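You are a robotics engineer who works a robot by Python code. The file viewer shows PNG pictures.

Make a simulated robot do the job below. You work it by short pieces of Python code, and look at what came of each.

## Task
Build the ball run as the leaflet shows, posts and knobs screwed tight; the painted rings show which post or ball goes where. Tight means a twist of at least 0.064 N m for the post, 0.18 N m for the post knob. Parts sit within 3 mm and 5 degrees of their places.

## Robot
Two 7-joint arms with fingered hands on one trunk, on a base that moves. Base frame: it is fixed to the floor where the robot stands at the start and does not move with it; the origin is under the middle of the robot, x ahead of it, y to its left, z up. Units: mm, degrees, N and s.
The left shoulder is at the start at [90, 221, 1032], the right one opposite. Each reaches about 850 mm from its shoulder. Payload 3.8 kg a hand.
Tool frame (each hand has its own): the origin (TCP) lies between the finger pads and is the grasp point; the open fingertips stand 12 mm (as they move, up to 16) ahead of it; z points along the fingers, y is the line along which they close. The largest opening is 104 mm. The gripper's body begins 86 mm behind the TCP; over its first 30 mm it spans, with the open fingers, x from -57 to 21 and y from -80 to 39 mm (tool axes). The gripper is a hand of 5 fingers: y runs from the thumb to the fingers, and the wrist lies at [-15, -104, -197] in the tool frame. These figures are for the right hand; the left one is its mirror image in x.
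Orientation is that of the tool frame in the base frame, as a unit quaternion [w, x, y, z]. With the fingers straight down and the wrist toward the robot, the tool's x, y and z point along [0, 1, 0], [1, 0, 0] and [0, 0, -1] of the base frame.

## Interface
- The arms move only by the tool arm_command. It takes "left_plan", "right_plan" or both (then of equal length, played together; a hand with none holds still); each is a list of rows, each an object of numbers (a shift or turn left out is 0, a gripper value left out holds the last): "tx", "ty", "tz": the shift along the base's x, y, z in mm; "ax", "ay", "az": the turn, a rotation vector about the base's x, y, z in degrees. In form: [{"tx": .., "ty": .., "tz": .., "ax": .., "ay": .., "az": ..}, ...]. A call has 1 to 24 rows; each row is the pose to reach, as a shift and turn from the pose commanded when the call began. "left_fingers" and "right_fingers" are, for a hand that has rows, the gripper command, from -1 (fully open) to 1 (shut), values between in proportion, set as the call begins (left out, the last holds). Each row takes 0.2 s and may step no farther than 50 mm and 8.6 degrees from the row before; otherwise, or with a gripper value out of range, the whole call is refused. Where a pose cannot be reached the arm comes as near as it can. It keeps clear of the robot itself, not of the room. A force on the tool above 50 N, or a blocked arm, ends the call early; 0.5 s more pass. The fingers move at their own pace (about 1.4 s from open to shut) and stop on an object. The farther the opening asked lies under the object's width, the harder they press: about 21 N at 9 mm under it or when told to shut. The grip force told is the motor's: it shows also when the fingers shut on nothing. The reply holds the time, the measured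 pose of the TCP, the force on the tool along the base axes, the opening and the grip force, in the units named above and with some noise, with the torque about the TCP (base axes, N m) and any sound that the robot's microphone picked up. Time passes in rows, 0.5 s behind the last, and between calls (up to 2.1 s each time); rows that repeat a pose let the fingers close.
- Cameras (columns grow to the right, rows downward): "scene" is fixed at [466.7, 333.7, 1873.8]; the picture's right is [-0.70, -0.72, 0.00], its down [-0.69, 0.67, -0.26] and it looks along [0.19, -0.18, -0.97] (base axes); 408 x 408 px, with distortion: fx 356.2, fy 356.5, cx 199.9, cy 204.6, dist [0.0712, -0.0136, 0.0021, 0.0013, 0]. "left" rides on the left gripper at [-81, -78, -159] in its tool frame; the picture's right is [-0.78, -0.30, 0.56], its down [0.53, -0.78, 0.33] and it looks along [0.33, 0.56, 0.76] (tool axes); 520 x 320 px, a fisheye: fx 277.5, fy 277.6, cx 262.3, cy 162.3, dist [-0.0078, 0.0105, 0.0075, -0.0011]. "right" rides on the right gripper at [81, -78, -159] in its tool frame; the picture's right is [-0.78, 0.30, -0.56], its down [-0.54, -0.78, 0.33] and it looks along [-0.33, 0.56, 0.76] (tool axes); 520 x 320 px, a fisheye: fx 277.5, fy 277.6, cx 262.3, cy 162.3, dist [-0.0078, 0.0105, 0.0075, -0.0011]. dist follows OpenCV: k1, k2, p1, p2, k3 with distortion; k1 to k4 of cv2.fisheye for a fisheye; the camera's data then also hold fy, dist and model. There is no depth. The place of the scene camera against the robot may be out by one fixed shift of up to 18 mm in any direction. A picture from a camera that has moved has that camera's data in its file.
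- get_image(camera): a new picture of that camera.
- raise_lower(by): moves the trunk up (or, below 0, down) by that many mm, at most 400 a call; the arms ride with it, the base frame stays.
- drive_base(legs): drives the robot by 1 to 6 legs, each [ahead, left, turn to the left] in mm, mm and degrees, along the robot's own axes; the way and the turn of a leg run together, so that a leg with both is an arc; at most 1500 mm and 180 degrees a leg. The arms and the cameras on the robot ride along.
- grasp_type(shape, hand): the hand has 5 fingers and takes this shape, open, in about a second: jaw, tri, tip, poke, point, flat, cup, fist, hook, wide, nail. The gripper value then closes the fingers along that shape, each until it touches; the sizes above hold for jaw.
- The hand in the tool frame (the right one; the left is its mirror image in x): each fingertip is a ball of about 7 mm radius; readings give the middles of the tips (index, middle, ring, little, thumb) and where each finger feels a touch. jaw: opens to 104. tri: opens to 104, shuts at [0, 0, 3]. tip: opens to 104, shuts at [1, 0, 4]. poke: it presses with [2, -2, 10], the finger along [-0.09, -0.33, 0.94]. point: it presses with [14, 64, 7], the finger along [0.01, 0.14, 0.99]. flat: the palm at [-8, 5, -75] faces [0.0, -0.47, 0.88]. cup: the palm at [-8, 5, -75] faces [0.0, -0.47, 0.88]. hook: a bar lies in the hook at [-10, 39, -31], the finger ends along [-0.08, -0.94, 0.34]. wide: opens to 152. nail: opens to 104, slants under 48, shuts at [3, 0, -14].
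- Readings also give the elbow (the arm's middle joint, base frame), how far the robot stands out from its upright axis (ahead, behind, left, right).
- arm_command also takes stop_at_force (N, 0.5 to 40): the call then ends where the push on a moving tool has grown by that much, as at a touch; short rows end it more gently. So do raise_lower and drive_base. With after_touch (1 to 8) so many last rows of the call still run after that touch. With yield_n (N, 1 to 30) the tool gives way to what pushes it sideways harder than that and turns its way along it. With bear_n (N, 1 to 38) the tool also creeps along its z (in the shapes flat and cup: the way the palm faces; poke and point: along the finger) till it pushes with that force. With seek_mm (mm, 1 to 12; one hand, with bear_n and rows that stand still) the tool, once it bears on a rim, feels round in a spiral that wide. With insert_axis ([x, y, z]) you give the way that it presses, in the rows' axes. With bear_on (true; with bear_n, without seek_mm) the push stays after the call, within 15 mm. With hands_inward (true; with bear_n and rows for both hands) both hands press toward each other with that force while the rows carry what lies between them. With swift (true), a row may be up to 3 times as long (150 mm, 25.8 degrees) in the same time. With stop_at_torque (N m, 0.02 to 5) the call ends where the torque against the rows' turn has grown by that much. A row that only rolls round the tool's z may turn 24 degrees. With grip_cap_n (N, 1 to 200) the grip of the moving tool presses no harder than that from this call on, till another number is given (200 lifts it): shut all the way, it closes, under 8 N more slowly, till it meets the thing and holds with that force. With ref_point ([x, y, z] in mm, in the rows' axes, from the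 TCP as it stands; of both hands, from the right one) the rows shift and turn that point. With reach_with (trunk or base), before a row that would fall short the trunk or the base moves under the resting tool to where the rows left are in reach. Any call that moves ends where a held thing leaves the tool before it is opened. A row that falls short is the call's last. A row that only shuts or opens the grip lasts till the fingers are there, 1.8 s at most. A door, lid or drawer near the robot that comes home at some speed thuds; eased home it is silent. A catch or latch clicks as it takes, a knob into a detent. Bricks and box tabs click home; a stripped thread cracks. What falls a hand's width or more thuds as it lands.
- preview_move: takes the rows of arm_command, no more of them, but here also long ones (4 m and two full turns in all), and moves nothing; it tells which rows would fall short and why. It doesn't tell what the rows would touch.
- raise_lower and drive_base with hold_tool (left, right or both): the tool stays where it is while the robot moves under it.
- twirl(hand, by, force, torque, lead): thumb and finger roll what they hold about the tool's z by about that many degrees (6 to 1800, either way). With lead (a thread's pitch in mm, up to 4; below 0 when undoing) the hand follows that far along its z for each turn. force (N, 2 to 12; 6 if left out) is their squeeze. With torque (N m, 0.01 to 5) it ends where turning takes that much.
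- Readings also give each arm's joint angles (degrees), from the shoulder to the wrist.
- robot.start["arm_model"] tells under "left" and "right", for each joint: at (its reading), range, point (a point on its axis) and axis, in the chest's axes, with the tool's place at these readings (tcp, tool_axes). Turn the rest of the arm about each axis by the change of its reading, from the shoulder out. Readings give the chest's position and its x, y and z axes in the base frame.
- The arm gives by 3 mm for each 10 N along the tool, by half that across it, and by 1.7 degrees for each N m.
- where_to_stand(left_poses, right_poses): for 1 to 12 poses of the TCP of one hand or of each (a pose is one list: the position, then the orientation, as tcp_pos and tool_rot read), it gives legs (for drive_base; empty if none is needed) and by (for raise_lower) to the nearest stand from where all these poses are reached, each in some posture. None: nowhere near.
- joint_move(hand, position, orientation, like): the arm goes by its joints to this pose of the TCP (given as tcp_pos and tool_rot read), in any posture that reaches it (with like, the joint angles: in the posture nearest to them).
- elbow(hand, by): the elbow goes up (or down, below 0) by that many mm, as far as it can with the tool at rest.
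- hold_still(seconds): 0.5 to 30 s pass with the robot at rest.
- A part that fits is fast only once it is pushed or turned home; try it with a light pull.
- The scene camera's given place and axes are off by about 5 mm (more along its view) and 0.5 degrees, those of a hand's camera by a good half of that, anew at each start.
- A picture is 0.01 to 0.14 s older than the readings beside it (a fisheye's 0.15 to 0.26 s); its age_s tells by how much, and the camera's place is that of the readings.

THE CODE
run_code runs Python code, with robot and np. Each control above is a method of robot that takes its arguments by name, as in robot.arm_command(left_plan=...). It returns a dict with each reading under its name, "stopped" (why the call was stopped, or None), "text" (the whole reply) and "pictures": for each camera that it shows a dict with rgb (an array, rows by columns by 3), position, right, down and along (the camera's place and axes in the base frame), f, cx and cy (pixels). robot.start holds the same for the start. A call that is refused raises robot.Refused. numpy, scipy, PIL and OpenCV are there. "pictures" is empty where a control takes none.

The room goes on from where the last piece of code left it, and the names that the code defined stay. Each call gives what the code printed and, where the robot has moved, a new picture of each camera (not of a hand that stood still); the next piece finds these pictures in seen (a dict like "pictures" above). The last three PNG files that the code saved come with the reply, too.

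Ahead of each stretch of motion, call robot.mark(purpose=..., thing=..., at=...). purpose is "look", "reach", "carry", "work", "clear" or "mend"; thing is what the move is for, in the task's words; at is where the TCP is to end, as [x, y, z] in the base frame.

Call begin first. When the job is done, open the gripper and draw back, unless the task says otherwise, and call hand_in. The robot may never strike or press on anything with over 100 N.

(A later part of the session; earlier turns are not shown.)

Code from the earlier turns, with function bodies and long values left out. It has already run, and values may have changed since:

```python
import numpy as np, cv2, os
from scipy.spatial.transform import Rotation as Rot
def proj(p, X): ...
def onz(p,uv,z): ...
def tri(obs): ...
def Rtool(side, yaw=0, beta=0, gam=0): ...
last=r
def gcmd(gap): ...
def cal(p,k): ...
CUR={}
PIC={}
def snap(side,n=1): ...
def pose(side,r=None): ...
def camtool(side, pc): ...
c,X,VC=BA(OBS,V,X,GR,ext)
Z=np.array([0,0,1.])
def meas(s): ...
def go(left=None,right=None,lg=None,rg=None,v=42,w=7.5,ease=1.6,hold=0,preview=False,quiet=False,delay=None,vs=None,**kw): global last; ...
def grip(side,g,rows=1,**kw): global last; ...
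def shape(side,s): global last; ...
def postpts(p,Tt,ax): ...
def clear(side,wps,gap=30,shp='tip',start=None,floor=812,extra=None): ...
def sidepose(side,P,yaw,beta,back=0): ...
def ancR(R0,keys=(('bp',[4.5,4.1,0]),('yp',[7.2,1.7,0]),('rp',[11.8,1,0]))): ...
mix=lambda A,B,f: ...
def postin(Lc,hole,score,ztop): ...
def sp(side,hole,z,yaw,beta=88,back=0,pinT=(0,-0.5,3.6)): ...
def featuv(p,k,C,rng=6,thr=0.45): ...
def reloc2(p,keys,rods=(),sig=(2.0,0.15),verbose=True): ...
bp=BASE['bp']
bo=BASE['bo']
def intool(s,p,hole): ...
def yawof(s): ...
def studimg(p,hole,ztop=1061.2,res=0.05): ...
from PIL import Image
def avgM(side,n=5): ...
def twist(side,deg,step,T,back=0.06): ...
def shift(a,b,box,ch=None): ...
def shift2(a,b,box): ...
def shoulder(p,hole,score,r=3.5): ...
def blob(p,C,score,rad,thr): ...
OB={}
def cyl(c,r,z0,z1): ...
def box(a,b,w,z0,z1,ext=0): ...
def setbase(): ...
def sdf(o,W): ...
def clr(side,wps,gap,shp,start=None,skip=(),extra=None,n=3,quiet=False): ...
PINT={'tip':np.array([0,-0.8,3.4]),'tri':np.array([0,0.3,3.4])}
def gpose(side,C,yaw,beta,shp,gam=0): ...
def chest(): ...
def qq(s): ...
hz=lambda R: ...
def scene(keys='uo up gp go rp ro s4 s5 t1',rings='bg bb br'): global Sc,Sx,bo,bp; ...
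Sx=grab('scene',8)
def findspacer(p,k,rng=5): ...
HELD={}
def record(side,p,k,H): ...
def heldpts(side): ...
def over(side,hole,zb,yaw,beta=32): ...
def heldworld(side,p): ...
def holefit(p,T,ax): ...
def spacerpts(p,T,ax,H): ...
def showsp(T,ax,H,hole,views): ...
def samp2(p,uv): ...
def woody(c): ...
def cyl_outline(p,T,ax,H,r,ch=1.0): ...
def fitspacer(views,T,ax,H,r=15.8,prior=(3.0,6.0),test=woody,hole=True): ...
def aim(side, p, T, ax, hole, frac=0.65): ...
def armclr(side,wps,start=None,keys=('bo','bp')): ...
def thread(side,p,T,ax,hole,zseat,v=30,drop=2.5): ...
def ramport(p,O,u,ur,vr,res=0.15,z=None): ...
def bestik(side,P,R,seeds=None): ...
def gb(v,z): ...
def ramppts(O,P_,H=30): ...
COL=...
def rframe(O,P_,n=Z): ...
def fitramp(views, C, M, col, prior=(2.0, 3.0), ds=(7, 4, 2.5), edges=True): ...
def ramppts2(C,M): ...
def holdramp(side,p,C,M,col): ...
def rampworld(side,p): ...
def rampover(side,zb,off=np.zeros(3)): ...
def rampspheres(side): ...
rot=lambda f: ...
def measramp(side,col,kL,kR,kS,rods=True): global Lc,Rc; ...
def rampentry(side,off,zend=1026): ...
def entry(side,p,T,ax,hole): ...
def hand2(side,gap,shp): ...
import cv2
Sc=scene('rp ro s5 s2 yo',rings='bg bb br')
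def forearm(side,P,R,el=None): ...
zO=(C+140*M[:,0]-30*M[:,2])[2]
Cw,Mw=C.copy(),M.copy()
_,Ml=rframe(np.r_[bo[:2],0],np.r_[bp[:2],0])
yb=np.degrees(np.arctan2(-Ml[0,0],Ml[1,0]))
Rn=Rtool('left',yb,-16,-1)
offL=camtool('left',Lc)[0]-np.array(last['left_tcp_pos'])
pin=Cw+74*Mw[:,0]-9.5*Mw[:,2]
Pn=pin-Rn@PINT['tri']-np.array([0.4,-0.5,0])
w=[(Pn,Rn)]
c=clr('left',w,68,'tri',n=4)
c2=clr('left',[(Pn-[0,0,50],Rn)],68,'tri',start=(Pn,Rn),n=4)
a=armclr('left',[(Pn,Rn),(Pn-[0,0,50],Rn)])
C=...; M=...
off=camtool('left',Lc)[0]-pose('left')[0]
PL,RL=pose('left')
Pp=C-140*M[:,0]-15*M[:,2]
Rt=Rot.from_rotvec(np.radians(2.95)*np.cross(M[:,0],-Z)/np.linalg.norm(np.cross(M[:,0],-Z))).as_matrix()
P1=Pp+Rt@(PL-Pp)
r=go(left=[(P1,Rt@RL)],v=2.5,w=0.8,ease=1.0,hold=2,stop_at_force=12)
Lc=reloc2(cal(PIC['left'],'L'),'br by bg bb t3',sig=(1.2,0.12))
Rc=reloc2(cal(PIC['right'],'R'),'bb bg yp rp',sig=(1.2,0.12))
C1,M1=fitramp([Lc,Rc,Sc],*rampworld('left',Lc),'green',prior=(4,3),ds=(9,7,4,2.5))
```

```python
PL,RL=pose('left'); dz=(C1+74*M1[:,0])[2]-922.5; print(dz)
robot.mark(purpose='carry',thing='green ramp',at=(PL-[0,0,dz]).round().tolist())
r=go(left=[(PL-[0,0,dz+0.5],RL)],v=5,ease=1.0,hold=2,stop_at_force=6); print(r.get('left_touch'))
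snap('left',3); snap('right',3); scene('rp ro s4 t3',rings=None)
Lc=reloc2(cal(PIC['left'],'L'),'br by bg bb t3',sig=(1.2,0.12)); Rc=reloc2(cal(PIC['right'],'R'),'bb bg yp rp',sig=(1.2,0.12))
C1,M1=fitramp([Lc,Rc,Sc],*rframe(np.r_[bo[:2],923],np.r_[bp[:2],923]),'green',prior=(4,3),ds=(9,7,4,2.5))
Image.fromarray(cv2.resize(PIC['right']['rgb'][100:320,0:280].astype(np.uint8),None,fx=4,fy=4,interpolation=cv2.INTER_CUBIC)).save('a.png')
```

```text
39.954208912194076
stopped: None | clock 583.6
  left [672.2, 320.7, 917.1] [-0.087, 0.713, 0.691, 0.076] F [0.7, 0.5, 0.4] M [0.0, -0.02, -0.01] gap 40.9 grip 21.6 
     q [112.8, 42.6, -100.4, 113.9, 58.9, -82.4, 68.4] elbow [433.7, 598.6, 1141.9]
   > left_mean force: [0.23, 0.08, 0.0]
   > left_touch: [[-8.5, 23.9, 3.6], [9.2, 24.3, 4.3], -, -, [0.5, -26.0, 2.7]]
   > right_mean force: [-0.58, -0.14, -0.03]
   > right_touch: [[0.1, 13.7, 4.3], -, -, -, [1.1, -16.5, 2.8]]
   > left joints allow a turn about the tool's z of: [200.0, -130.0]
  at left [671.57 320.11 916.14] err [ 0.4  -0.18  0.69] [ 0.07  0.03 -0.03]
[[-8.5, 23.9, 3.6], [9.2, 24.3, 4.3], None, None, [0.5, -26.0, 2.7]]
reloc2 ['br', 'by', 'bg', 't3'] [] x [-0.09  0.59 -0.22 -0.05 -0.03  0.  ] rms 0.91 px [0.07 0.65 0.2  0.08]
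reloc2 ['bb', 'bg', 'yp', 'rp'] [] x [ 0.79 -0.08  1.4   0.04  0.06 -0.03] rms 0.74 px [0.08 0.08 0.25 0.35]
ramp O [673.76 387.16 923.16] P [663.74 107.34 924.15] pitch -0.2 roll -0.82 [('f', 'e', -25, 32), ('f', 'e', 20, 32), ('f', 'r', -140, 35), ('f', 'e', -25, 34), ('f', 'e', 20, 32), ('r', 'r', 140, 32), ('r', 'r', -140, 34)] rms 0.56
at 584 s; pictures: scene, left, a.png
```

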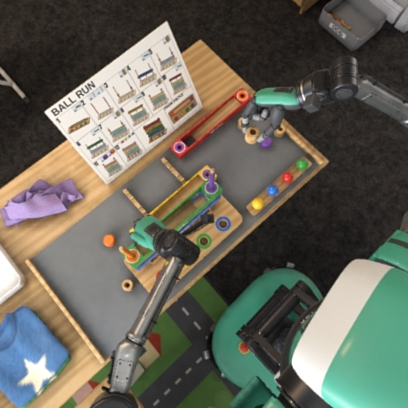

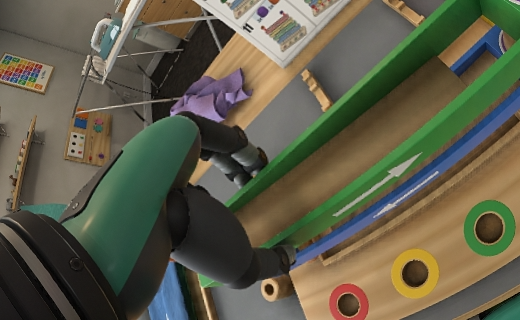

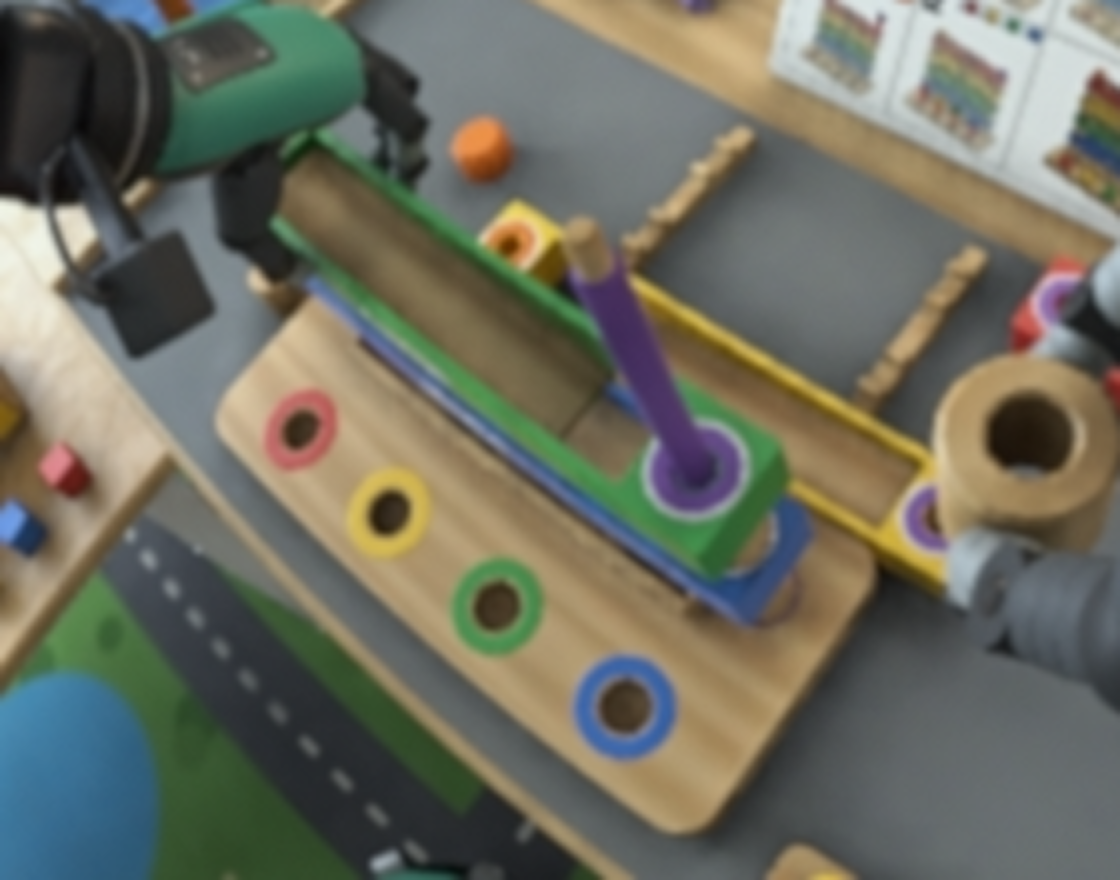

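```python
ZG=923.5
OB['green']=box(bo,bp,50,ZG-30,ZG,ext=20); X['Lo']=np.r_[bo[:2],ZG]; X['Lp']=np.r_[bp[:2],ZG]
OB['sp1']=cyl(bp,16,787,ZG-30); OB['sp2']=cyl(bo,16,787,ZG-30)
CUR['left']=meas('left'); PL,RL=pose('left')
Pg,Rg=gpose('left',X['t3']-[0,0,11],-15,32,'tri')
wL=[(PL+[0,-4,42],RL),(np.array([600,330,985.]),mix(RL,Rg,.15)),(np.array([575,420,965.]),mix(RL,Rg,.55)),(np.array([620,480,890.]),Rg),(Pg+[0,3,38],Rg)]
clr('left',wL,60,'tri',n=5); armclr('left',wL)
clr('left',[(Pg,Rg)],46,'tri',start=wL[-1],skip=('t3',),n=4)
Po,Ro=over('right',bp,1070,10); wR=[(Po+[-3,-30,6],Ro),(Po,Ro)]
clr('right',wR,30,'tip',extra=heldpts('right'),n=3)
print(Po)
```

```text
left green 4 @0.02 [0, -37, 3] | bo 13 @0.20 [49, 28, -72] | t3 24 @1.00 [9, 37, 4] | blue 32 @1.00 [-8, 37, 4] | sp2 37 @1.00 [-8, 37, 4]
left forearm 100 bo 0.0 joint margin 10 ik err 0.0
left mat 8 @1.00 [9, 30, 4] | base 14 @1.00 [-8, 30, 4] | blue 34 @0.00 [-8, 30, 4] | sp2 35 @1.00 [-8, 30, 4]
right bp 6 @1.00 [-3, 0, 9] | green 144 @1.00 [-3, 0, 9] | sp1 174 @1.00 [-3, 0, 9]
[ 664.82  105.35 1093.18]
at 584 s; pictures: none, as the robot has not moved
```

```python
wL=[(PL+[0,-8,45],RL),(np.array([590,320,990.]),mix(RL,Rg,.1)),(np.array([568,415,965.]),mix(RL,Rg,.55)),(np.array([615,485,890.]),Rg),(Pg+[0,3,38],Rg)]
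c=clr('left',wL,68,'tri',n=5)
if all(d>12 or k=='green' for d,k,_,_ in c):
    robot.mark(purpose='clear',thing='green ramp',at=wL[0][0].round().tolist())
    grip('left',gcmd(68),rows=1,grip_cap_n=8)
    robot.mark(purpose='reach',thing='short spacer',at=Pg.round().tolist())
    r=go(left=wL,right=wR,vs={'left':(38,7.5),'right':(25,5)},delay={'right':4},hold=2)
    snap('left',3); snap('right',3); scene('rp ro s4 s5',rings='bg bb br')
    X['Lo']=np.r_[bo[:2],ZG]; X['Lp']=np.r_[bp[:2],ZG]
    Lc=cal(PIC['left'],'L'); f=findspacer(Lc,'t3')
    Rc=reloc2(cal(PIC['right'],'R'),'bb bg by br Lo',sig=(1.2,0.12))
    T,ax=fitspacer([Rc,Sc],*heldworld('right',Rc),31); showsp(T,ax,31,bp,[Rc]); print('bottom - post',(T-ax*31-bp)[:2])
```

```text
left green 8 @0.02 [0, -41, 3] | bo 22 @0.18 [45, 26, -45] | t3 26 @1.00 [9, 41, 4] | blue 32 @1.00 [-8, 41, 4] | sp2 37 @1.00 [-8, 41, 4]
stopped: None | clock 585.4
  left [672.6, 321.2, 916.9] [-0.087, 0.713, 0.691, 0.076] F [0.1, -0.1, -0.8] M [0.02, -0.01, 0.0] gap 68.7 grip 0.0 
     q [112.8, 42.7, -100.4, 113.8, 58.8, -82.3, 68.3] elbow [433.7, 598.6, 1141.9]
   > left_mean force: [-0.06, 0.21, -0.51]
   > right_mean force: [0.12, -0.04, -0.05]
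   > right_touch: [[0.0, 14.0, 3.9], -, -, -, [-0.6, -16.5, 2.9]]
   > left joints allow a turn about the tool's z of: [200.0, -130.0]
   tips [[-8.7, 40.6, 4.0], [8.7, 41.1, 4.0], [24.8, -6.9, -55.9], [36.0, -7.7, -62.2], [-0.1, -42.1, 3.1]]
stopped: None | clock 588.4
  left [650.0, 465.9, 825.7] [0.17, 0.763, 0.584, -0.218] F [-0.6, 0.2, -0.5] M [-0.01, 0.02, 0.0] gap 68.7 grip 0.1 
     q [92.1, 78.8, -100.3, 99.8, 124.5, -34.1, -8.1] elbow [281.8, 704.6, 1087.6]
  right [665.9, 104.2, 1093.8] [-0.208, 0.617, 0.738, 0.179] F [0.1, -0.3, -0.1] M [-0.04, 0.02, -0.02] gap 23.6 grip 8.0 
     q [93.4, 53.2, -55.7, 108.8, 86.6, -71.9, 55.5] elbow [401.9, -242.3, 1094.8]
   > left_mean force: [0.42, -0.15, -0.5]
   > right_mean force: [0.12, -0.04, -0.13]
   > right_touch: [[0.3, 13.9, 3.8], -, -, -, [0.9, -15.0, 2.9]]
   > left joints allow a turn about the tool's z of: [120.0, -190.0]
   > right joints allow a turn about the tool's z of: [140.0, -130.0]
  at left [649.88 465.84 825.97] err [ 0.03  0.36 -0.38] [-0.09 -0.11 -0.02]
  at right [ 665.18  104.71 1093.33] err [ 0.36 -0.64  0.16] [-0.02 -0.03  0.04]
   bg [-0.24 -0.52] 0.19 48
   bb [-0.38 -0.64] 0.11 48
   br [-0.4  -0.63] 0.2 48
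base moved [-0.34 -0.58  0.01] rms 0.04 bo [672.89 386.59 787.24] bp [663.78 106.79 787.26] yaw -1.86
t3 seen off by (array([-0.8, -0.6,  0. ]), np.float64(7.8), np.float64(0.19), 48)
reloc2 ['bb', 'bg', 'by', 'br', 'Lo'] [] x [ 0.15 -0.14  1.32 -0.04 -0.04  0.07] rms 1.01 px [0.16 0.03 0.68 0.1  0.51]
top [ 666.29  107.22 1097.81] tilt [-3.12  2.38] bottom [ 667.97  105.93 1066.88] r 15.99 [(25, True), (30, True)] rms 1.07
bottom - post [ 4.19 -0.85]
at 588 s; pictures: scene, right, left, a.png
```

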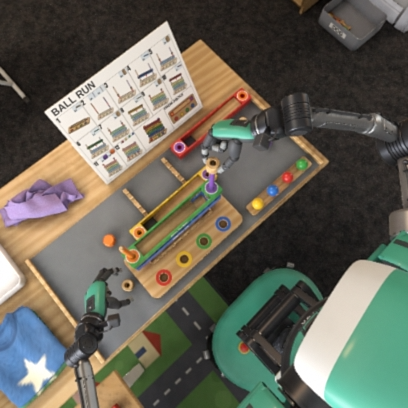

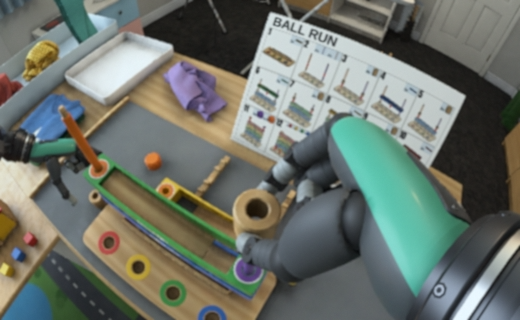

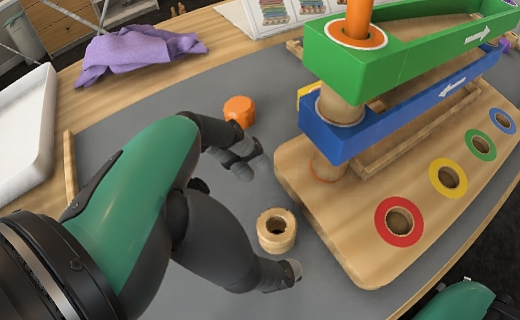

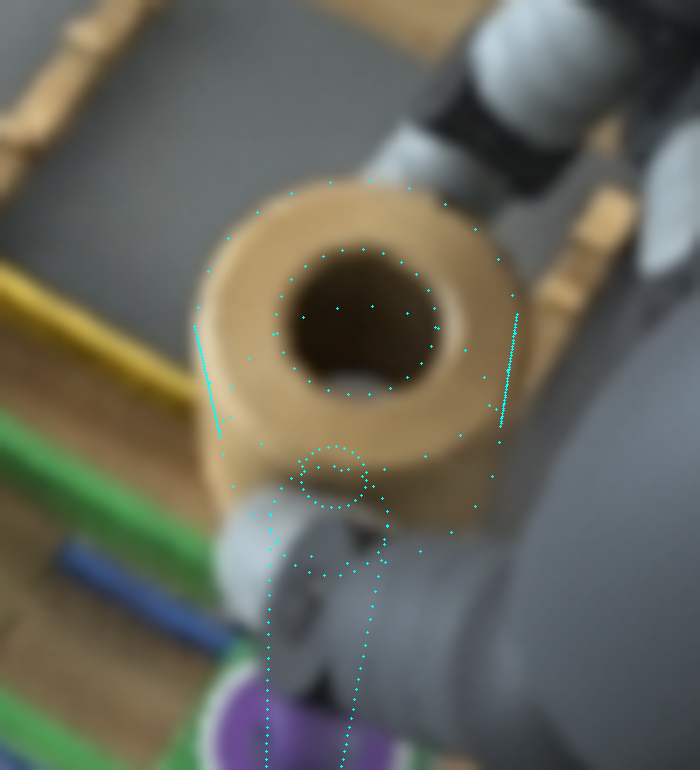

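```python
T0,ax0=heldworld('right',Rc); print('prior',T0,ax0)
T1,ax1=fitspacer([Rc],T0,ax0,31,prior=(1.5,4)); print('bottom - post',(T1-ax1*31-bp)[:2])
hR=holefit(Rc,T1,ax1); hS=holefit(Sc,T1,ax1); print(hR and (hR['C'],hR['r'],hR['res']),hS and (hS['C'],hS['r'],hS['res']))
if hR and hS: print(tri([(Rc,hR['uv']),(Sc,hS['uv'])]) if True else 0)
showsp(T1,ax1,31,bp,[Rc]); 
c=proj(Sc,T1[None])[0]; x0,y0=int(c[0]-20),int(c[1]-15)
im=np.array(Image.fromarray(Sc['rgb'][y0:y0+50,x0:x0+40].astype(np.uint8)).resize((640,800),Image.BICUBIC))
for u in (proj(Sc,np.vstack([spacerpts(Sc,T1,ax1,31),postpts(Sc,bp+[0,0,274],Z)]))-[x0,y0]+0.5)*16: cv2.circle(im,(int(u[0]),int(u[1])),1,(0,255,255),-1)
Image.fromarray(im).save('b.png')
```

```text
prior [ 665.34  106.2  1100.08] [0. 0. 1.]
top [ 665.13  106.25 1100.98] tilt [-0.49  1.34] bottom [ 665.39  105.53 1069.99] r 15.99 [(24, True)] rms 0.83
bottom - post [ 1.61 -1.26]
(array([ 664.94,  105.86, 1100.99]), np.float64(7.444100963397899), np.float64(0.147734139735193)) (array([ 666.24,  106.22, 1100.99]), np.float64(6.933658312046774), np.float64(0.15706216626594793))
(array([ 666.13,  105.98, 1099.48]), [array([ 0.6, -0.5]), array([0.1, 0.2])])
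at 588 s; pictures: a.png, b.png
```

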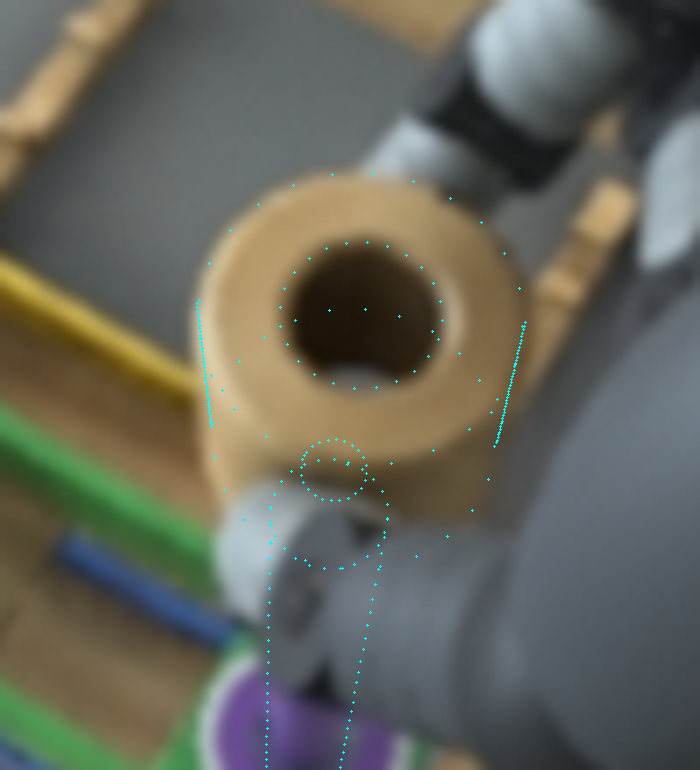

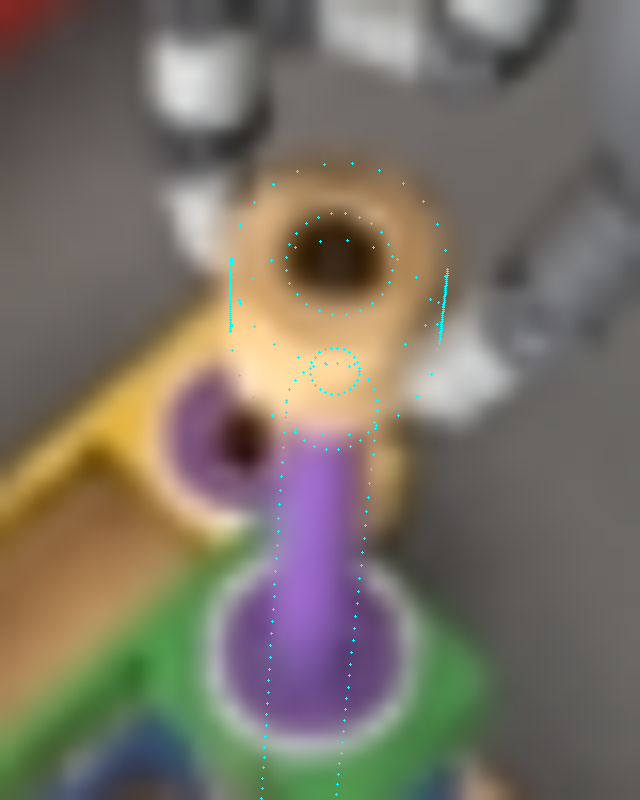

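```python
T=np.array([665.4,106.2,1100.3]); ax=np.array([-0.009,0.005,1]); ax/=np.linalg.norm(ax)
at=aim('right',Rc,T,ax,bp+[0.3,0.4,0],frac=0.7)
offL=camtool('left',Lc)[0]-pose('left')[0]; print(offL)
X['t3']=f['C'].copy(); Pg,Rg=gpose('left',X['t3']-[0,0,11],-15,32,'tri'); Pg=Pg-offL*[1,1,0]
robot.mark(purpose='carry',thing='short spacer',at=[665,106,947])
r=go(left=[(Pg,Rg)],lg=gcmd(46),right=[at(1064,31),at(1046,31),at(1033,23)],v=5,ease=1.0,stop_at_force=3.5)
print(r.get('left_touch'),r.get('right_touch'))
```

```text
[-0.03  0.63 -0.52]
stopped: None | clock 590.7
  left [649.0, 461.9, 789.3] [0.17, 0.763, 0.585, -0.218] F [-0.2, 0.2, 0.0] M [0.0, -0.02, 0.04] gap 44.8 grip 0.1 
     q [92.0, 76.4, -106.0, 97.9, 129.0, -29.0, -13.9] elbow [296.6, 697.9, 1078.0]
  right [664.6, 104.8, 1057.4] [-0.212, 0.617, 0.737, 0.18] F [0.0, -0.6, -0.3] M [-0.01, 0.0, 0.02] gap 23.6 grip 8.0 
     q [88.9, 55.4, -56.5, 111.8, 84.4, -67.8, 55.8] elbow [390.8, -244.5, 1080.6]
   > right_touch: [[0.0, 13.9, 3.9], -, -, -, [1.6, -15.9, 2.7]]
   > left joints allow a turn about the tool's z of: [120.0, 0.0]
   > right joints allow a turn about the tool's z of: [150.0, -140.0]
  at left [648.98 461.65 788.69] err [-0.08  0.36  0.34] [-0.06 -0.1  -0.  ]
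  at right [ 663.77  105.5  1057.21] err [ 0.04 -0.23  0.19] [ 0.09 -0.06  0.01]
None [[0.0, 13.9, 3.9], None, None, None, [1.6, -15.9, 2.7]]
at 591 s; pictures: scene, right, left
```

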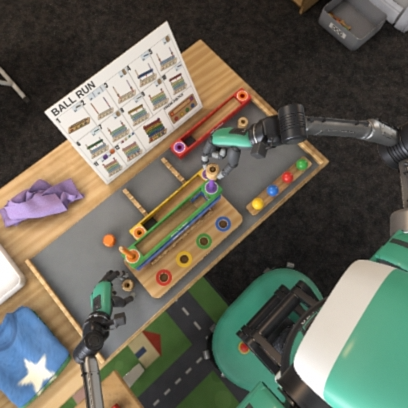

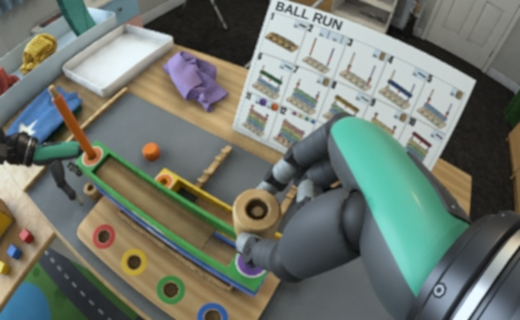

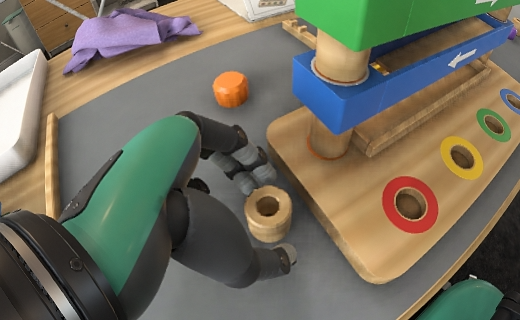

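```python
robot.mark(purpose='carry',thing='short spacer',at=at(ZG+2.5,15)[0].round().tolist())
r=go(left=[pose('left')],lg=1.0,right=[at(1005,15),at(ZG+2.5,15)],v=24,hold=2)
print(r.get('left_touch'),r.get('right_touch'))
snap('left',3); Lc=cal(PIC['left'],'L'); record('left',Lc,'t3',31)
T,ax=fitspacer([Lc],*heldworld('left',Lc),31,prior=(1.5,4))
snap('right',3)
# plan the yellow ramp
OB['sp1']=cyl(bp,16,787,ZG+32)
scene('rp ro s4 s5',rings=None); Rc=reloc2(cal(PIC['right'],'R'),'bb bg by br',sig=(1.2,0.12))
print(COL.keys())
for k in ('yo','yp'):
    for p in (Sc,Rc):
        uv=featuv(p,k,X[k]); print(k,p['model'],None if uv is None else onz(p,uv,795.6).round(1))
```

```text
stopped: None | clock 593.6
  left [648.9, 460.6, 788.9] [0.17, 0.763, 0.585, -0.218] F [0.3, 0.2, 0.6] M [-0.01, 0.0, -0.03] gap 25.7 grip 8.0 
     q [91.8, 76.2, -106.0, 97.8, 129.1, -28.9, -14.0] elbow [296.5, 695.4, 1078.4]
  right [662.6, 106.8, 950.6] [-0.212, 0.618, 0.737, 0.176] F [1.2, 0.0, -0.2] M [0.0, -0.02, -0.02] gap 23.3 grip 8.0 
     q [77.5, 59.2, -62.2, 115.5, 75.4, -55.3, 55.3] elbow [369.1, -258.7, 1046.2]
   > left_mean force: [-0.05, -0.13, 0.11]
   > left_touch: [[-8.2, 14.1, 3.5], [5.4, 16.1, 5.2], -, -, [-0.7, -15.4, 2.7]]
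   > right_mean force: [0.68, -0.43, -0.17]
   > right_touch: [[-0.2, 13.3, 3.4], -, -, -, [1.1, -16.5, 2.5]]
   > left joints allow a turn about the tool's z of: [120.0, 0.0]
   > right joints allow a turn about the tool's z of: [160.0, -190.0]
  at left [648.94 461.67 789.01] err [-0.04  0.03  0.32] [-0.03 -0.05 -0.  ]
  at right [663.76 106.47 950.38] err [0.   0.74 0.36] [-0.06  0.08  0.02]
[[-8.2, 14.1, 3.5], [5.4, 16.1, 5.2], None, None, [-0.7, -15.4, 2.7]] [[-0.2, 13.3, 3.4], None, None, None, [1.1, -16.5, 2.5]]
left t3 top in tool [-4.64  1.2  -5.1 ] moved [0.86 0.86 0.  ] 7.73 0.18
top [649.37 460.7  797.42] tilt [1.1 1.5] bottom [648.78 459.89 766.44] r 16.03 [(44, True)] rms 0.83
reloc2 ['bb', 'bg', 'by', 'br'] [] x [ 0.95  1.12  0.07 -0.05  0.01 -0.12] rms 0.92 px [0.13 0.15 0.56 0.17]
dict_keys(['blue', 'green', 'yellow', 'red'])
yo radial [742.1 334.1 795.6]
yo fisheye None
yp radial None
yp fisheye None
at 594 s; pictures: scene, right, left
```

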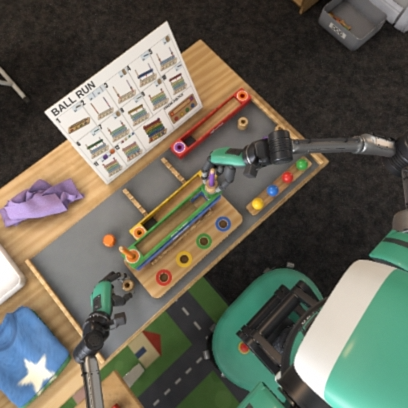

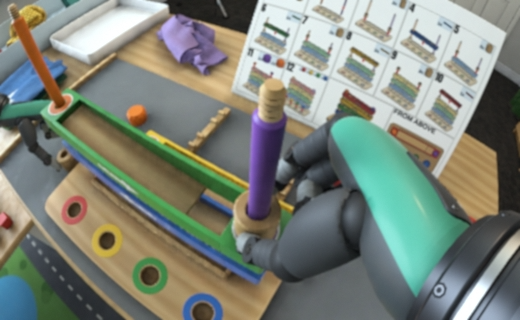

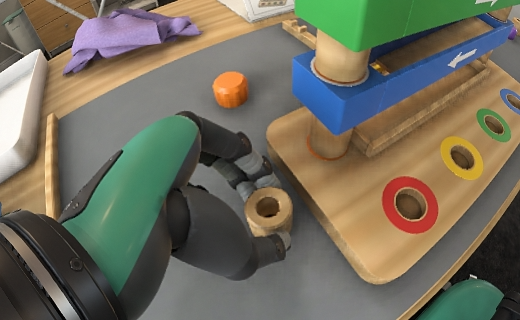

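```python
t,R=camtool('left',Lc); HELD['left']['top']=R.T@(T-t); HELD['left']['ax']=R.T@ax
Cy,My=rframe(X['yo']+[0.8,0,0],X['yp'])
yy=np.degrees(np.arctan2(-My[0,0],My[1,0])); print(yy)
Pd,Rd=pose('right')
for be in (24,28,32):
    Py,Ry=gpose('right',Cy-145*My[:,0]-[0,0,10],yy,be,'tri')
    print('beta',be)
    clr('right',[(Py,Ry)],66,'tri',start=(Py+[0,-8,40],Ry),skip=('yellow',),n=4)
    for d,dx in ((160,0),(165,-4)):
        Pe=Py-d*My[:,0]+[dx,0,0]
        clr('right',[(Pe+[0,0,35],Ry)],66,'tri',start=(Pe,Ry),skip=('yellow',),n=3)
for be in (15,20):
    Pc,Rc_=gpose('right',Cy-(162+4)*My[:,0]-[0,0,10],yy,be,'tri'); print(Pc)
    clr('right',[(Pc,Rc_)],66,'tri',start=(Pc+[0,0,35],Rc_),skip=('yellow',),n=4)
    clr('right',[(Pc+[25,0,200],Rc_),(Pc+[25,0,300],Rc_)],50,'tri',start=(Pc,Rc_),skip=('yellow',),n=4)
```

```text
-1.8495183557400205
beta 24
right sp1 1 @1.00 [81, -78, -159] | bp 8 @1.00 [81, -78, -159] | mat 9 @1.00 [-9, 40, 4] | base 10 @1.00 [0, -40, 3]
right s4 5 @0.00 [-9, 56, -22] | mat 9 @0.00 [-9, 40, 4] | kp 24 @0.00 [2, -47, -25]
right s4 2 @0.00 [-9, 56, -22] | mat 9 @0.00 [-9, 40, 4] | kp 20 @0.00 [2, -47, -25]
beta 28
right mat 8 @1.00 [-9, 40, 4] | base 10 @1.00 [0, -40, 3] | sp1 13 @1.00 [81, -78, -159] | bp 21 @1.00 [81, -78, -159]
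right s4 4 @0.00 [-9, 56, -22] | mat 8 @0.00 [-9, 40, 4] | kp 22 @0.00 [2, -47, -25]
right s4 0 @0.00 [-9, 56, -22] | mat 8 @0.00 [-9, 40, 4] | kp 18 @0.00 [2, -47, -25]
beta 32
right mat 8 @1.00 [-9, 40, 4] | base 10 @1.00 [0, -40, 3] | sp1 26 @1.00 [81, -78, -159] | bp 34 @1.00 [81, -78, -159]
right s4 2 @0.00 [-9, 56, -22] | mat 8 @0.00 [-9, 40, 4] | kp 20 @0.00 [2, -47, -25]
right s4 -2 @0.00 [-9, 56, -22] | mat 8 @0.00 [-9, 40, 4] | kp 16 @0.00 [2, -47, -25]
[731.11  26.97 788.88]
right sp1 -6 @1.00 [81, -78, -159] | bp 1 @0.00 [81, -78, -159] | mat 10 @1.00 [-9, 40, 4] | green 12 @1.00 [81, -78, -159]
right sp1 -6 @0.00 [81, -78, -159] | bp 0 @0.25 [81, -78, -159] | mat 10 @0.00 [-9, 32, 4] | green 12 @0.00 [81, -78, -159]
[731.1   26.69 788.79]
right sp1 9 @1.00 [81, -78, -159] | mat 9 @1.00 [-9, 40, 4] | bp 17 @0.00 [81, -78, -159] | green 23 @1.00 [81, -78, -159]
right sp1 9 @0.00 [81, -78, -159] | mat 9 @0.00 [-9, 32, 4] | bp 16 @0.26 [81, -78, -159] | green 23 @0.00 [81, -78, -159]
at 594 s; pictures: none, as the robot has not moved
```

```python
Py,Ry=gpose('right',Cy-145*My[:,0]-[0,0,10],yy,30,'tri')
PL,RL=pose('left'); Po,Ro=over('left',bo,1070,-15)
wL=[(PL+[0,6,45],RL),(np.array([655,470,1020.]),mix(RL,Ro,.6)),(Po+[-4,35,10],Ro),(Po,Ro)]
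cL=clr('left',wL,30,'tri',extra=heldpts('left'),n=5); armclr('left',wL)
wR=[(Pd-40*hz(Rd)+[0,0,10],Rd),(np.array([700,25,935.]),mix(Rd,Ry,.5))]
cR=clr('right',wR,46,'tip',n=4)
w2=[(Py+[-4,-14,85],Ry),(Py+[0,-8,42],Ry)]
c2=clr('right',w2,104,'tri',start=wR[-1],n=4)
ok=all(d>10 or k in('mat','bo') for d,k,_,_ in cL) and all(d>10 or k=='sp1' for d,k,_,_ in cR) and c2[0][0]>10
if ok:
    robot.mark(purpose='clear',thing='short spacer',at=wR[-1][0].round().tolist())
    grip('right',gcmd(46),rows=1,grip_cap_n=21)
    robot.mark(purpose='carry',thing='short spacer',at=Po.round().tolist())
    r=go(left=wL,right=wR,vs={'left':(40,7),'right':(25,5)})
    robot.mark(purpose='reach',thing='yellow ramp',at=Py.round().tolist())
    shape('right','tri')
    r=go(right=w2,rg=gcmd(66),v=32,hold=2)
    snap('left',3); snap('right',3); scene('rp ro s4 s5',rings='bg bb br')
    X['Lo']=np.r_[bo[:2],ZG]; X['Lp']=np.r_[bp[:2],ZG]
    Lc=reloc2(cal(PIC['left'],'L'),'bb bg by br Lo',sig=(1.2,0.12))
    T,ax=fitspacer([Lc],*heldworld('left',Lc),31,prior=(1.5,4)); showsp(T,ax,31,bo,[Lc]); print('bottom - post',(T-ax*31-bo)[:2])
    hL=holefit(Lc,T,ax); hS=holefit(Sc,T,ax); print(hL and hL['C'],hS and hS['C'])
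```

```text
left mat -2 @0.00 [3, 1, 9] | bo 6 @1.00 [3, 1, 9] | base 15 @0.00 [-8, 22, 4] | blue 37 @0.07 [-8, 41, -9] | sp2 37 @0.00 [-8, 22, 4]
left forearm 129 rimL 0.0 joint margin 36 ik err 0.0
right sp1 6 @0.00 [0, 30, 4] | bp 10 @0.00 [-9, 12, -27] | green 17 @0.00 [0, 30, 4] | blue 78 @0.00 [0, 30, 4]
right bp 35 @1.00 [81, -78, -159] | yellow 36 @1.00 [-9, 59, 4] | blue 38 @1.00 [0, -59, 3] | base 41 @1.00 [0, -59, 3]
stopped: None | clock 595.2
  right [662.4, 107.0, 950.7] [-0.212, 0.618, 0.737, 0.176] F [-0.3, 0.9, 0.6] M [0.0, -0.03, -0.01] gap 45.2 grip 0.1 
     q [77.5, 59.2, -62.2, 115.5, 75.4, -55.4, 55.3] elbow [369.1, -258.7, 1046.2]
   > left_mean force: [0.04, -0.1, 0.57]
   > left_touch: [[-8.3, 14.6, 2.4], [6.1, 15.9, 5.2], -, -, [-0.9, -14.9, 2.5]]
   > right_mean force: [0.14, -0.05, -0.04]
   > right joints allow a turn about the tool's z of: [160.0, -190.0]
   tips [[-0.4, 29.3, 4.2], [-8.9, -4.0, -47.3], [-26.1, -7.0, -55.5], [-35.6, -7.0, -62.2], [0.7, -31.0, 3.1]]
stopped: None | clock 597.8
  left [672.1, 386.3, 1092.1] [0.163, 0.766, 0.587, -0.205] F [0.8, -0.6, -0.2] M [0.03, -0.02, -0.02] gap 25.8 grip 8.1 
     q [120.9, 68.5, -89.9, 101.0, 113.6, -61.3, 27.8] elbow [329.3, 681.3, 1147.6]
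  right [699.5, 25.6, 934.0] [-0.197, 0.657, 0.705, 0.18] F [-0.2, 0.7, 0.0] M [0.0, -0.03, -0.04] gap 45.2 grip 0.0 
     q [75.8, 65.9, -61.7, 109.1, 80.2, -51.9, 47.4] elbow [342.4, -275.7, 1056.3]
   > left_touch: [[-8.0, 13.3, 3.1], [6.6, 16.3, 4.4], -, -, [-1.1, -14.0, 2.7]]
   > left joints allow a turn about the tool's z of: [110.0, -130.0]
   > right joints allow a turn about the tool's z of: [160.0, -140.0]
  at left [ 672.4   387.49 1092.98] err [-0.16 -1.05 -0.32] [0.03 0.15 0.03]
  at right [699.87  25.46 934.5 ] err [-0.13  0.46 -0.5 ] [-0.03  0.09  0.  ]
shape right tri None [[7.9, 57.6, 2.6], [-8.7, 53.0, 4.9], [-25.0, -6.9, -54.6], [-35.6, -7.0, -62.2], [0.2, -58.7, 2.4]]
stopped: None | clock 601.5
  right [732.2, 38.2, 829.7] [-0.178, 0.693, 0.673, 0.188] F [0.6, -0.2, -0.1] M [-0.01, 0.01, 0.0] gap 66.3 grip 0.1 
     q [67.4, 57.9, -66.4, 101.5, 62.5, -42.8, 56.7] elbow [359.6, -252.7, 1016.3]
   > left_mean force: [0.15, 0.01, -0.15]
   > left_touch: [[-8.3, 13.7, 2.5], [6.1, 16.0, 4.5], -, -, [-2.1, -14.7, 2.4]]
   > right_mean force: [-0.15, -0.33, 0.05]
   > right joints allow a turn about the tool's z of: [150.0, -20.0]
  at right [731.97  38.87 830.68] err [ 0.21 -0.27  0.13] [-0.01 -0.14  0.04]
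   bg [0.61 1.03] 0.2 48
   bb [0.37 0.92] 0.1 48
   br [0.65 0.92] 0.19 48
base moved [ 0.55  0.87 -0.06] rms 0.04 bo [673.59 387.46 787.24] bp [664.19 107.66 787.26] yaw -1.92
reloc2 ['bb', 'bg', 'by', 'br', 'Lo'] [] x [-0.65 -0.63  0.52 -0.12 -0.12  0.07] rms 0.99 px [0.24 0.14 0.53 0.17 0.36]
top [ 673.98  385.29 1100.97] tilt [3.25 1.18] bottom [ 672.22  384.65 1070.03] r 15.82 [(30, True)] rms 0.84
bottom - post [-1.36 -2.81]
[ 673.69  385.54 1100.98] [ 673.41  386.11 1100.99]
at 602 s; pictures: scene, right, left, a.png
```

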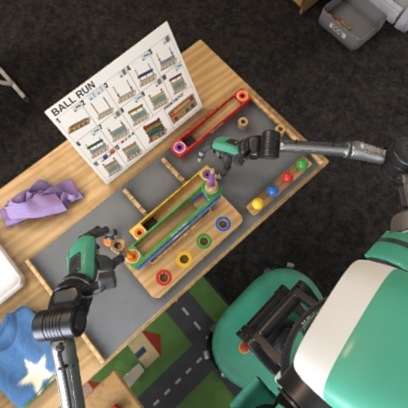

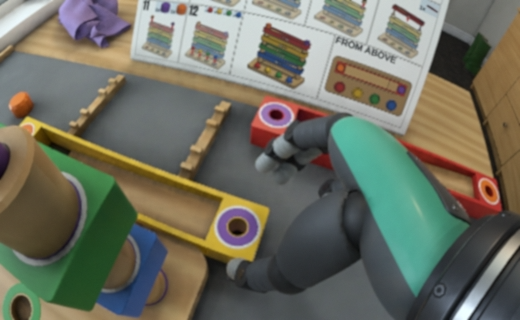

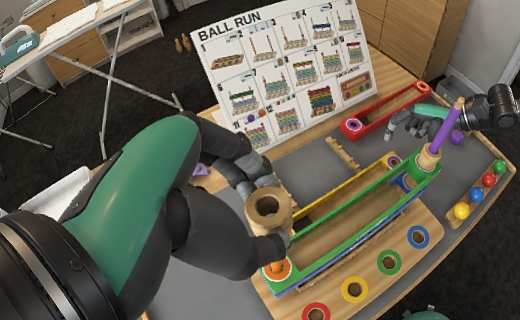

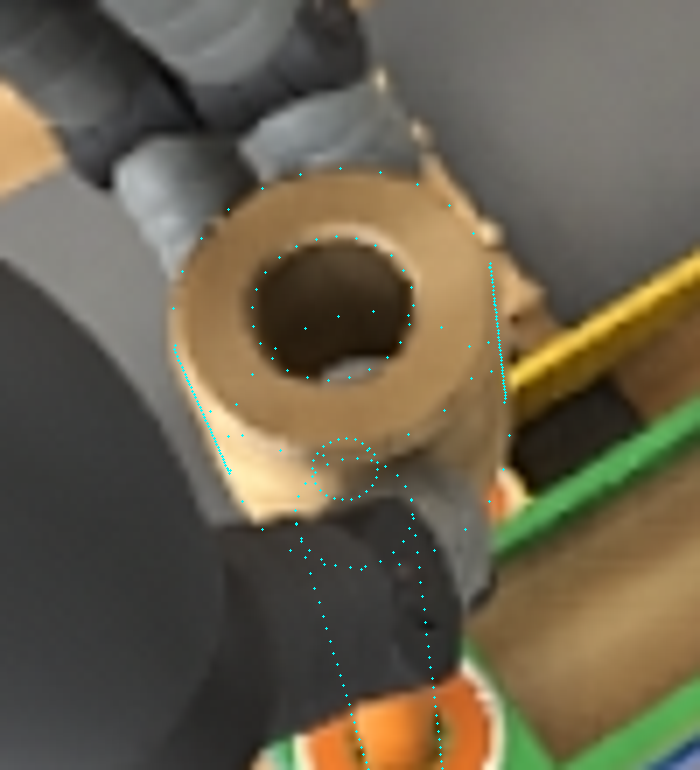

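```python
Rc=cal(PIC['right'],'R'); offR=camtool('right',Rc)[0]-pose('right')[0]
uv=featuv(Rc,'yp',X['yp']); yp_=onz(Rc,uv,795.6); print(yp_,offR)
Cy,My=rframe(X['yo']+[0.8,0,0],yp_); Cy=yp_+140*My[:,0]
Py,Ry=gpose('right',Cy-145*My[:,0]-[0,0,10],yy,30,'tri'); Py=Py-offR*[1,1,0]
c=clr('right',[(Py,Ry)],66,'tri',skip=('yellow',),n=4)
at=aim('left',Lc,T,ax,bo-[0.2,0.2,0],frac=0.7)
if all(d>7 for d,_,_,_ in c):
    robot.mark(purpose='carry',thing='short spacer',at=[673,388,948])
    r=go(right=[(Py,Ry)],left=[at(1064,31),at(1046,31),at(1033,23)],v=5,ease=1.0,stop_at_force=3.5)
    print(r.get('left_touch'),r.get('right_touch'))
    snap('right',3); Rc=cal(PIC['right'],'R'); uv=featuv(Rc,'yp',yp_); t,R=camtool('right',Rc); print(None if uv is None else R.T@(onz(Rc,uv,795.6)-5*My[:,0]-[0,0,10]-t))
```

```text
[732.08  53.84 795.6 ] [ 0.23 -0.05  0.9 ]
right mat 8 @1.00 [-9, 40, 4] | base 11 @1.00 [0, -40, 3] | sp1 19 @1.00 [81, -78, -159] | bp 28 @1.00 [81, -78, -159]
stopped: None | clock 604.0
  left [671.6, 392.0, 1054.9] [0.168, 0.772, 0.584, -0.187] F [0.2, -0.8, 0.7] M [-0.01, 0.03, 0.0] gap 26.7 grip 8.0 
     q [117.1, 71.8, -90.9, 105.3, 110.4, -55.6, 26.3] elbow [318.5, 690.2, 1135.8]
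  right [731.7, 48.0, 788.0] [-0.179, 0.693, 0.673, 0.187] F [-0.1, -0.6, -0.1] M [0.01, 0.02, 0.02] gap 66.3 grip 0.2 
     q [64.9, 55.4, -69.2, 98.6, 58.0, -38.3, 58.6] elbow [364.6, -245.5, 997.5]
   > left_touch: [[-7.7, 15.7, 3.7], [5.8, 15.7, 4.0], -, -, [-1.2, -13.9, 2.9]]
   > left joints allow a turn about the tool's z of: [120.0, -150.0]
   > right joints allow a turn about the tool's z of: [150.0, -10.0]
  at left [ 672.12  390.45 1055.34] err [-0.25  0.97 -0.54] [-0.03  0.13 -0.06]
  at right [731.44  47.11 788.82] err [ 0.11 -0.09  0.28] [-0.02 -0.09  0.04]
[[-7.7, 15.7, 3.7], [5.8, 15.7, 4.0], None, None, [-1.2, -13.9, 2.9]] None
[-1.07  0.73  4.32]
at 604 s; pictures: scene, right, left
```

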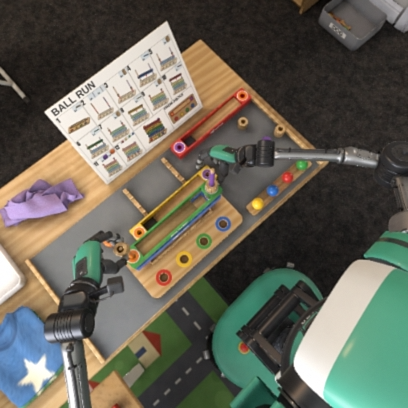

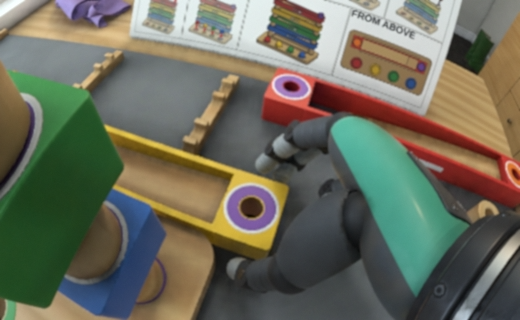

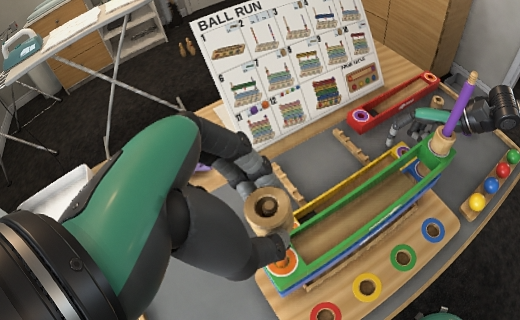

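```python
robot.mark(purpose='carry',thing='short spacer',at=at(ZG+2.5,15)[0].round().tolist())
r=go(right=[pose('right')],rg=1.0,left=[at(1005,15),at(ZG+2.5,15)],v=22,hold=2)
print(r.get('left_touch'),r.get('right_touch'))
Pd,Rd=pose('left'); OB['sp2']=cyl(bo,16,787,ZG+32)
wL=[(Pd-42*hz(Rd)+[0,0,14],Rd),(np.array([668,500,1080.]),Rd)]
cL=clr('left',wL,46,'tri',n=4)
PR,RR=pose('right'); wR=[(PR-25*My[:,0]+[1,0,0.5],RR),(PR-157*My[:,0]+[1,0,0.5],RR)]
cR=clr('right',wR,50,'tri',skip=('yellow',),n=4)
```

```text
stopped: None | clock 606.6
  left [671.8, 389.5, 948.1] [0.17, 0.772, 0.584, -0.185] F [-0.3, 1.4, 0.0] M [0.04, -0.01, 0.01] gap 26.7 grip 8.2 
     q [108.7, 73.9, -98.3, 109.2, 105.2, -41.8, 23.1] elbow [309.2, 694.1, 1111.8]
  right [731.4, 47.9, 788.3] [-0.179, 0.693, 0.673, 0.186] F [1.4, 1.4, 1.2] M [-0.02, -0.02, 0.05] gap 41.4 grip 21.1 
     q [64.8, 55.6, -69.2, 98.8, 58.0, -38.2, 58.6] elbow [364.6, -245.5, 997.5]
   > left_mean force: [0.37, 0.87, 0.27]
   > left_touch: [[-8.2, 15.4, 3.2], [5.9, 15.6, 3.4], -, -, [-1.0, -13.7, 3.1]]
   > right_mean force: [0.06, 0.25, 0.41]
   > right_touch: [[8.7, 24.6, 3.5], [-9.0, 24.1, 3.4], -, -, [-0.4, -25.7, 2.6]]
   > left joints allow a turn about the tool's z of: [160.0, -180.0]
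   > right joints allow a turn about the tool's z of: [150.0, -10.0]
  at left [672.12 389.48 948.82] err [-0.13  0.08 -0.05] [-0.01  0.03 -0.03]
  at right [731.38  47.15 788.67] err [-0.06  0.04 -0.15] [-0.01 -0.03  0.04]
[[-8.2, 15.4, 3.2], [5.9, 15.6, 3.4], None, None, [-1.0, -13.7, 3.1]] [[8.7, 24.6, 3.5], [-9.0, 24.1, 3.4], None, None, [-0.4, -25.7, 2.6]]
left sp2 4 @0.05 [-8, 30, 4] | green 12 @0.00 [9, 30, 4] | bo 13 @0.05 [-8, 30, 4] | blue 74 @0.00 [9, 30, 4]
right s4 4 @1.00 [-27, 33, -35] | mat 8 @0.00 [-9, 32, 4] | base 11 @0.00 [0, -32, 3] | sp1 20 @0.00 [81, -78, -159]
at 607 s; pictures: scene, right, left
```

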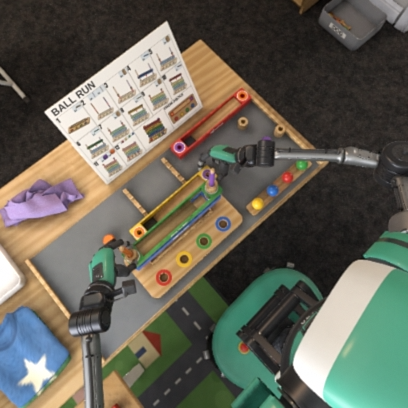

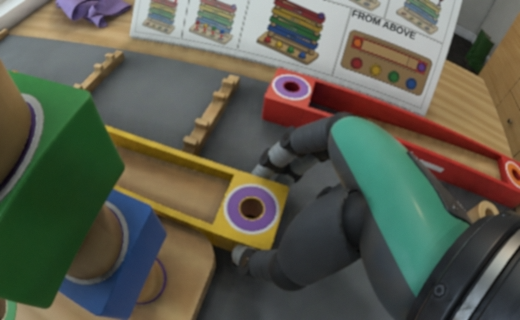

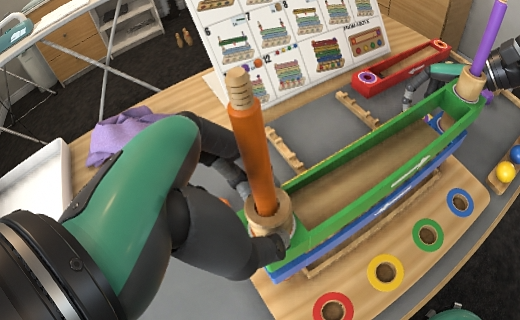

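```python
robot.mark(purpose='clear',thing='short spacer',at=[668,500,1080])
grip('left',gcmd(46),rows=1)
wR=[(PR-25*My[:,0]+[1,0,0.5],RR),(PR-152*My[:,0]+[0.5,0,0.5],RR)]
clr('right',wR,58,'tri',skip=('yellow',),n=3)
robot.mark(purpose='work',thing='yellow ramp',at=wR[-1][0].round().tolist())
r=go(left=wL,right=wR,vs={'left':(25,5),'right':(16,5)},hold=2); print(r.get('right_touch'))
snap('left',3); snap('right',3); scene('rp ro s5',rings='bg bb br')
Rc=cal(PIC['right'],'R'); Lc=reloc2(cal(PIC['left'],'L'),'bb bg by br',sig=(1.2,0.12))
Cy2,My2=fitramp([Rc,Sc],Cy-152*My[:,0],My,'yellow',prior=(3,1.5))
Image.fromarray(cv2.resize(Sx['rgb'][80:300,80:340].astype(np.uint8),None,fx=4,fy=4,interpolation=cv2.INTER_CUBIC)).save('c.png')
```

```text
stopped: None | clock 608.3
  left [671.8, 389.2, 948.0] [0.17, 0.772, 0.584, -0.185] F [0.0, 0.3, 0.4] M [0.01, 0.01, -0.01] gap 45.9 grip 0.1 
     q [108.7, 73.9, -98.3, 109.2, 105.2, -41.8, 23.1] elbow [309.2, 694.1, 1111.8]
   > left_mean force: [0.08, 0.34, -0.03]
   > right_mean force: [1.82, 1.67, 1.11]
   > right_touch: [[9.0, 24.2, 4.0], [-9.2, 23.7, 3.7], -, -, [0.3, -25.4, 2.9]]
   > left joints allow a turn about the tool's z of: [160.0, -180.0]
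   tips [[-9.2, 29.9, 3.7], [8.8, 28.9, 2.9], [24.7, -5.5, -55.9], [36.8, -7.6, -62.3], [0.1, -31.0, 2.3]]
right s4 5 @1.00 [-27, 33, -35] | mat 8 @0.00 [-9, 36, 4] | base 11 @0.00 [0, -36, 3]
stopped: None | clock 611.3
  left [667.6, 499.3, 1080.4] [0.17, 0.772, 0.584, -0.185] F [0.0, 0.0, 0.7] M [0.01, -0.01, -0.02] gap 45.9 grip 0.1 
     q [117.0, 78.2, -87.4, 93.8, 119.2, -66.4, 9.3] elbow [285.3, 701.4, 1132.2]
  right [725.7, -106.6, 788.8] [-0.179, 0.693, 0.672, 0.187] F [-0.8, 0.4, 0.1] M [0.07, -0.01, -0.02] gap 40.9 grip 21.3 
     q [60.2, 69.1, -64.0, 89.6, 92.6, -33.3, 20.9] elbow [313.0, -283.7, 1030.8]
   > left_mean force: [-0.29, -0.28, -0.02]
   > right_mean force: [0.22, 0.38, 0.33]
   > right_touch: [[8.3, 24.2, 4.3], [-9.3, 24.6, 4.2], -, -, [0.1, -25.9, 2.8]]
   > left joints allow a turn about the tool's z of: [90.0, -140.0]
   > right joints allow a turn about the tool's z of: [140.0, 0.0]
  at left [ 667.49  499.81 1080.34] err [-0.51 -0.19  0.34] [-0.01  0.   -0.02]
  at right [ 726.48 -105.63  788.96] err [-0.4  -0.86 -0.21] [ 0.02 -0.03 -0.02]
[[8.3, 24.2, 4.3], [-9.3, 24.6, 4.2], None, None, [0.1, -25.9, 2.8]]
   bg [0.21 0.43] 0.18 48
   bb [0.03 0.31] 0.11 48
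   br [0.19 0.28] 0.2 48
base moved [ 0.15  0.3  -0.03] rms 0.04 bo [673.81 387.75 787.24] bp [664.26 107.96 787.26] yaw -1.96
reloc2 ['bb', 'bg', 'by', 'br'] [] x [-0.42  0.09  0.32 -0.01 -0.08 -0.02] rms 0.75 px [0.11 0.12 0.41 0.13]
ramp O [736.79 179.23 796.1 ] P [ 726.49 -100.58  794.71] pitch 0.29 roll -1.56 [('f', 'r', 140, 27), ('f', 'r', -140, 40), ('f', 'e', -25, 50), ('f', 'e', 20, 37), ('r', 'r', 140, 12), ('r', 'r', -140, 25)] rms 0.67
at 611 s; pictures: scene, right, left, c.png
```

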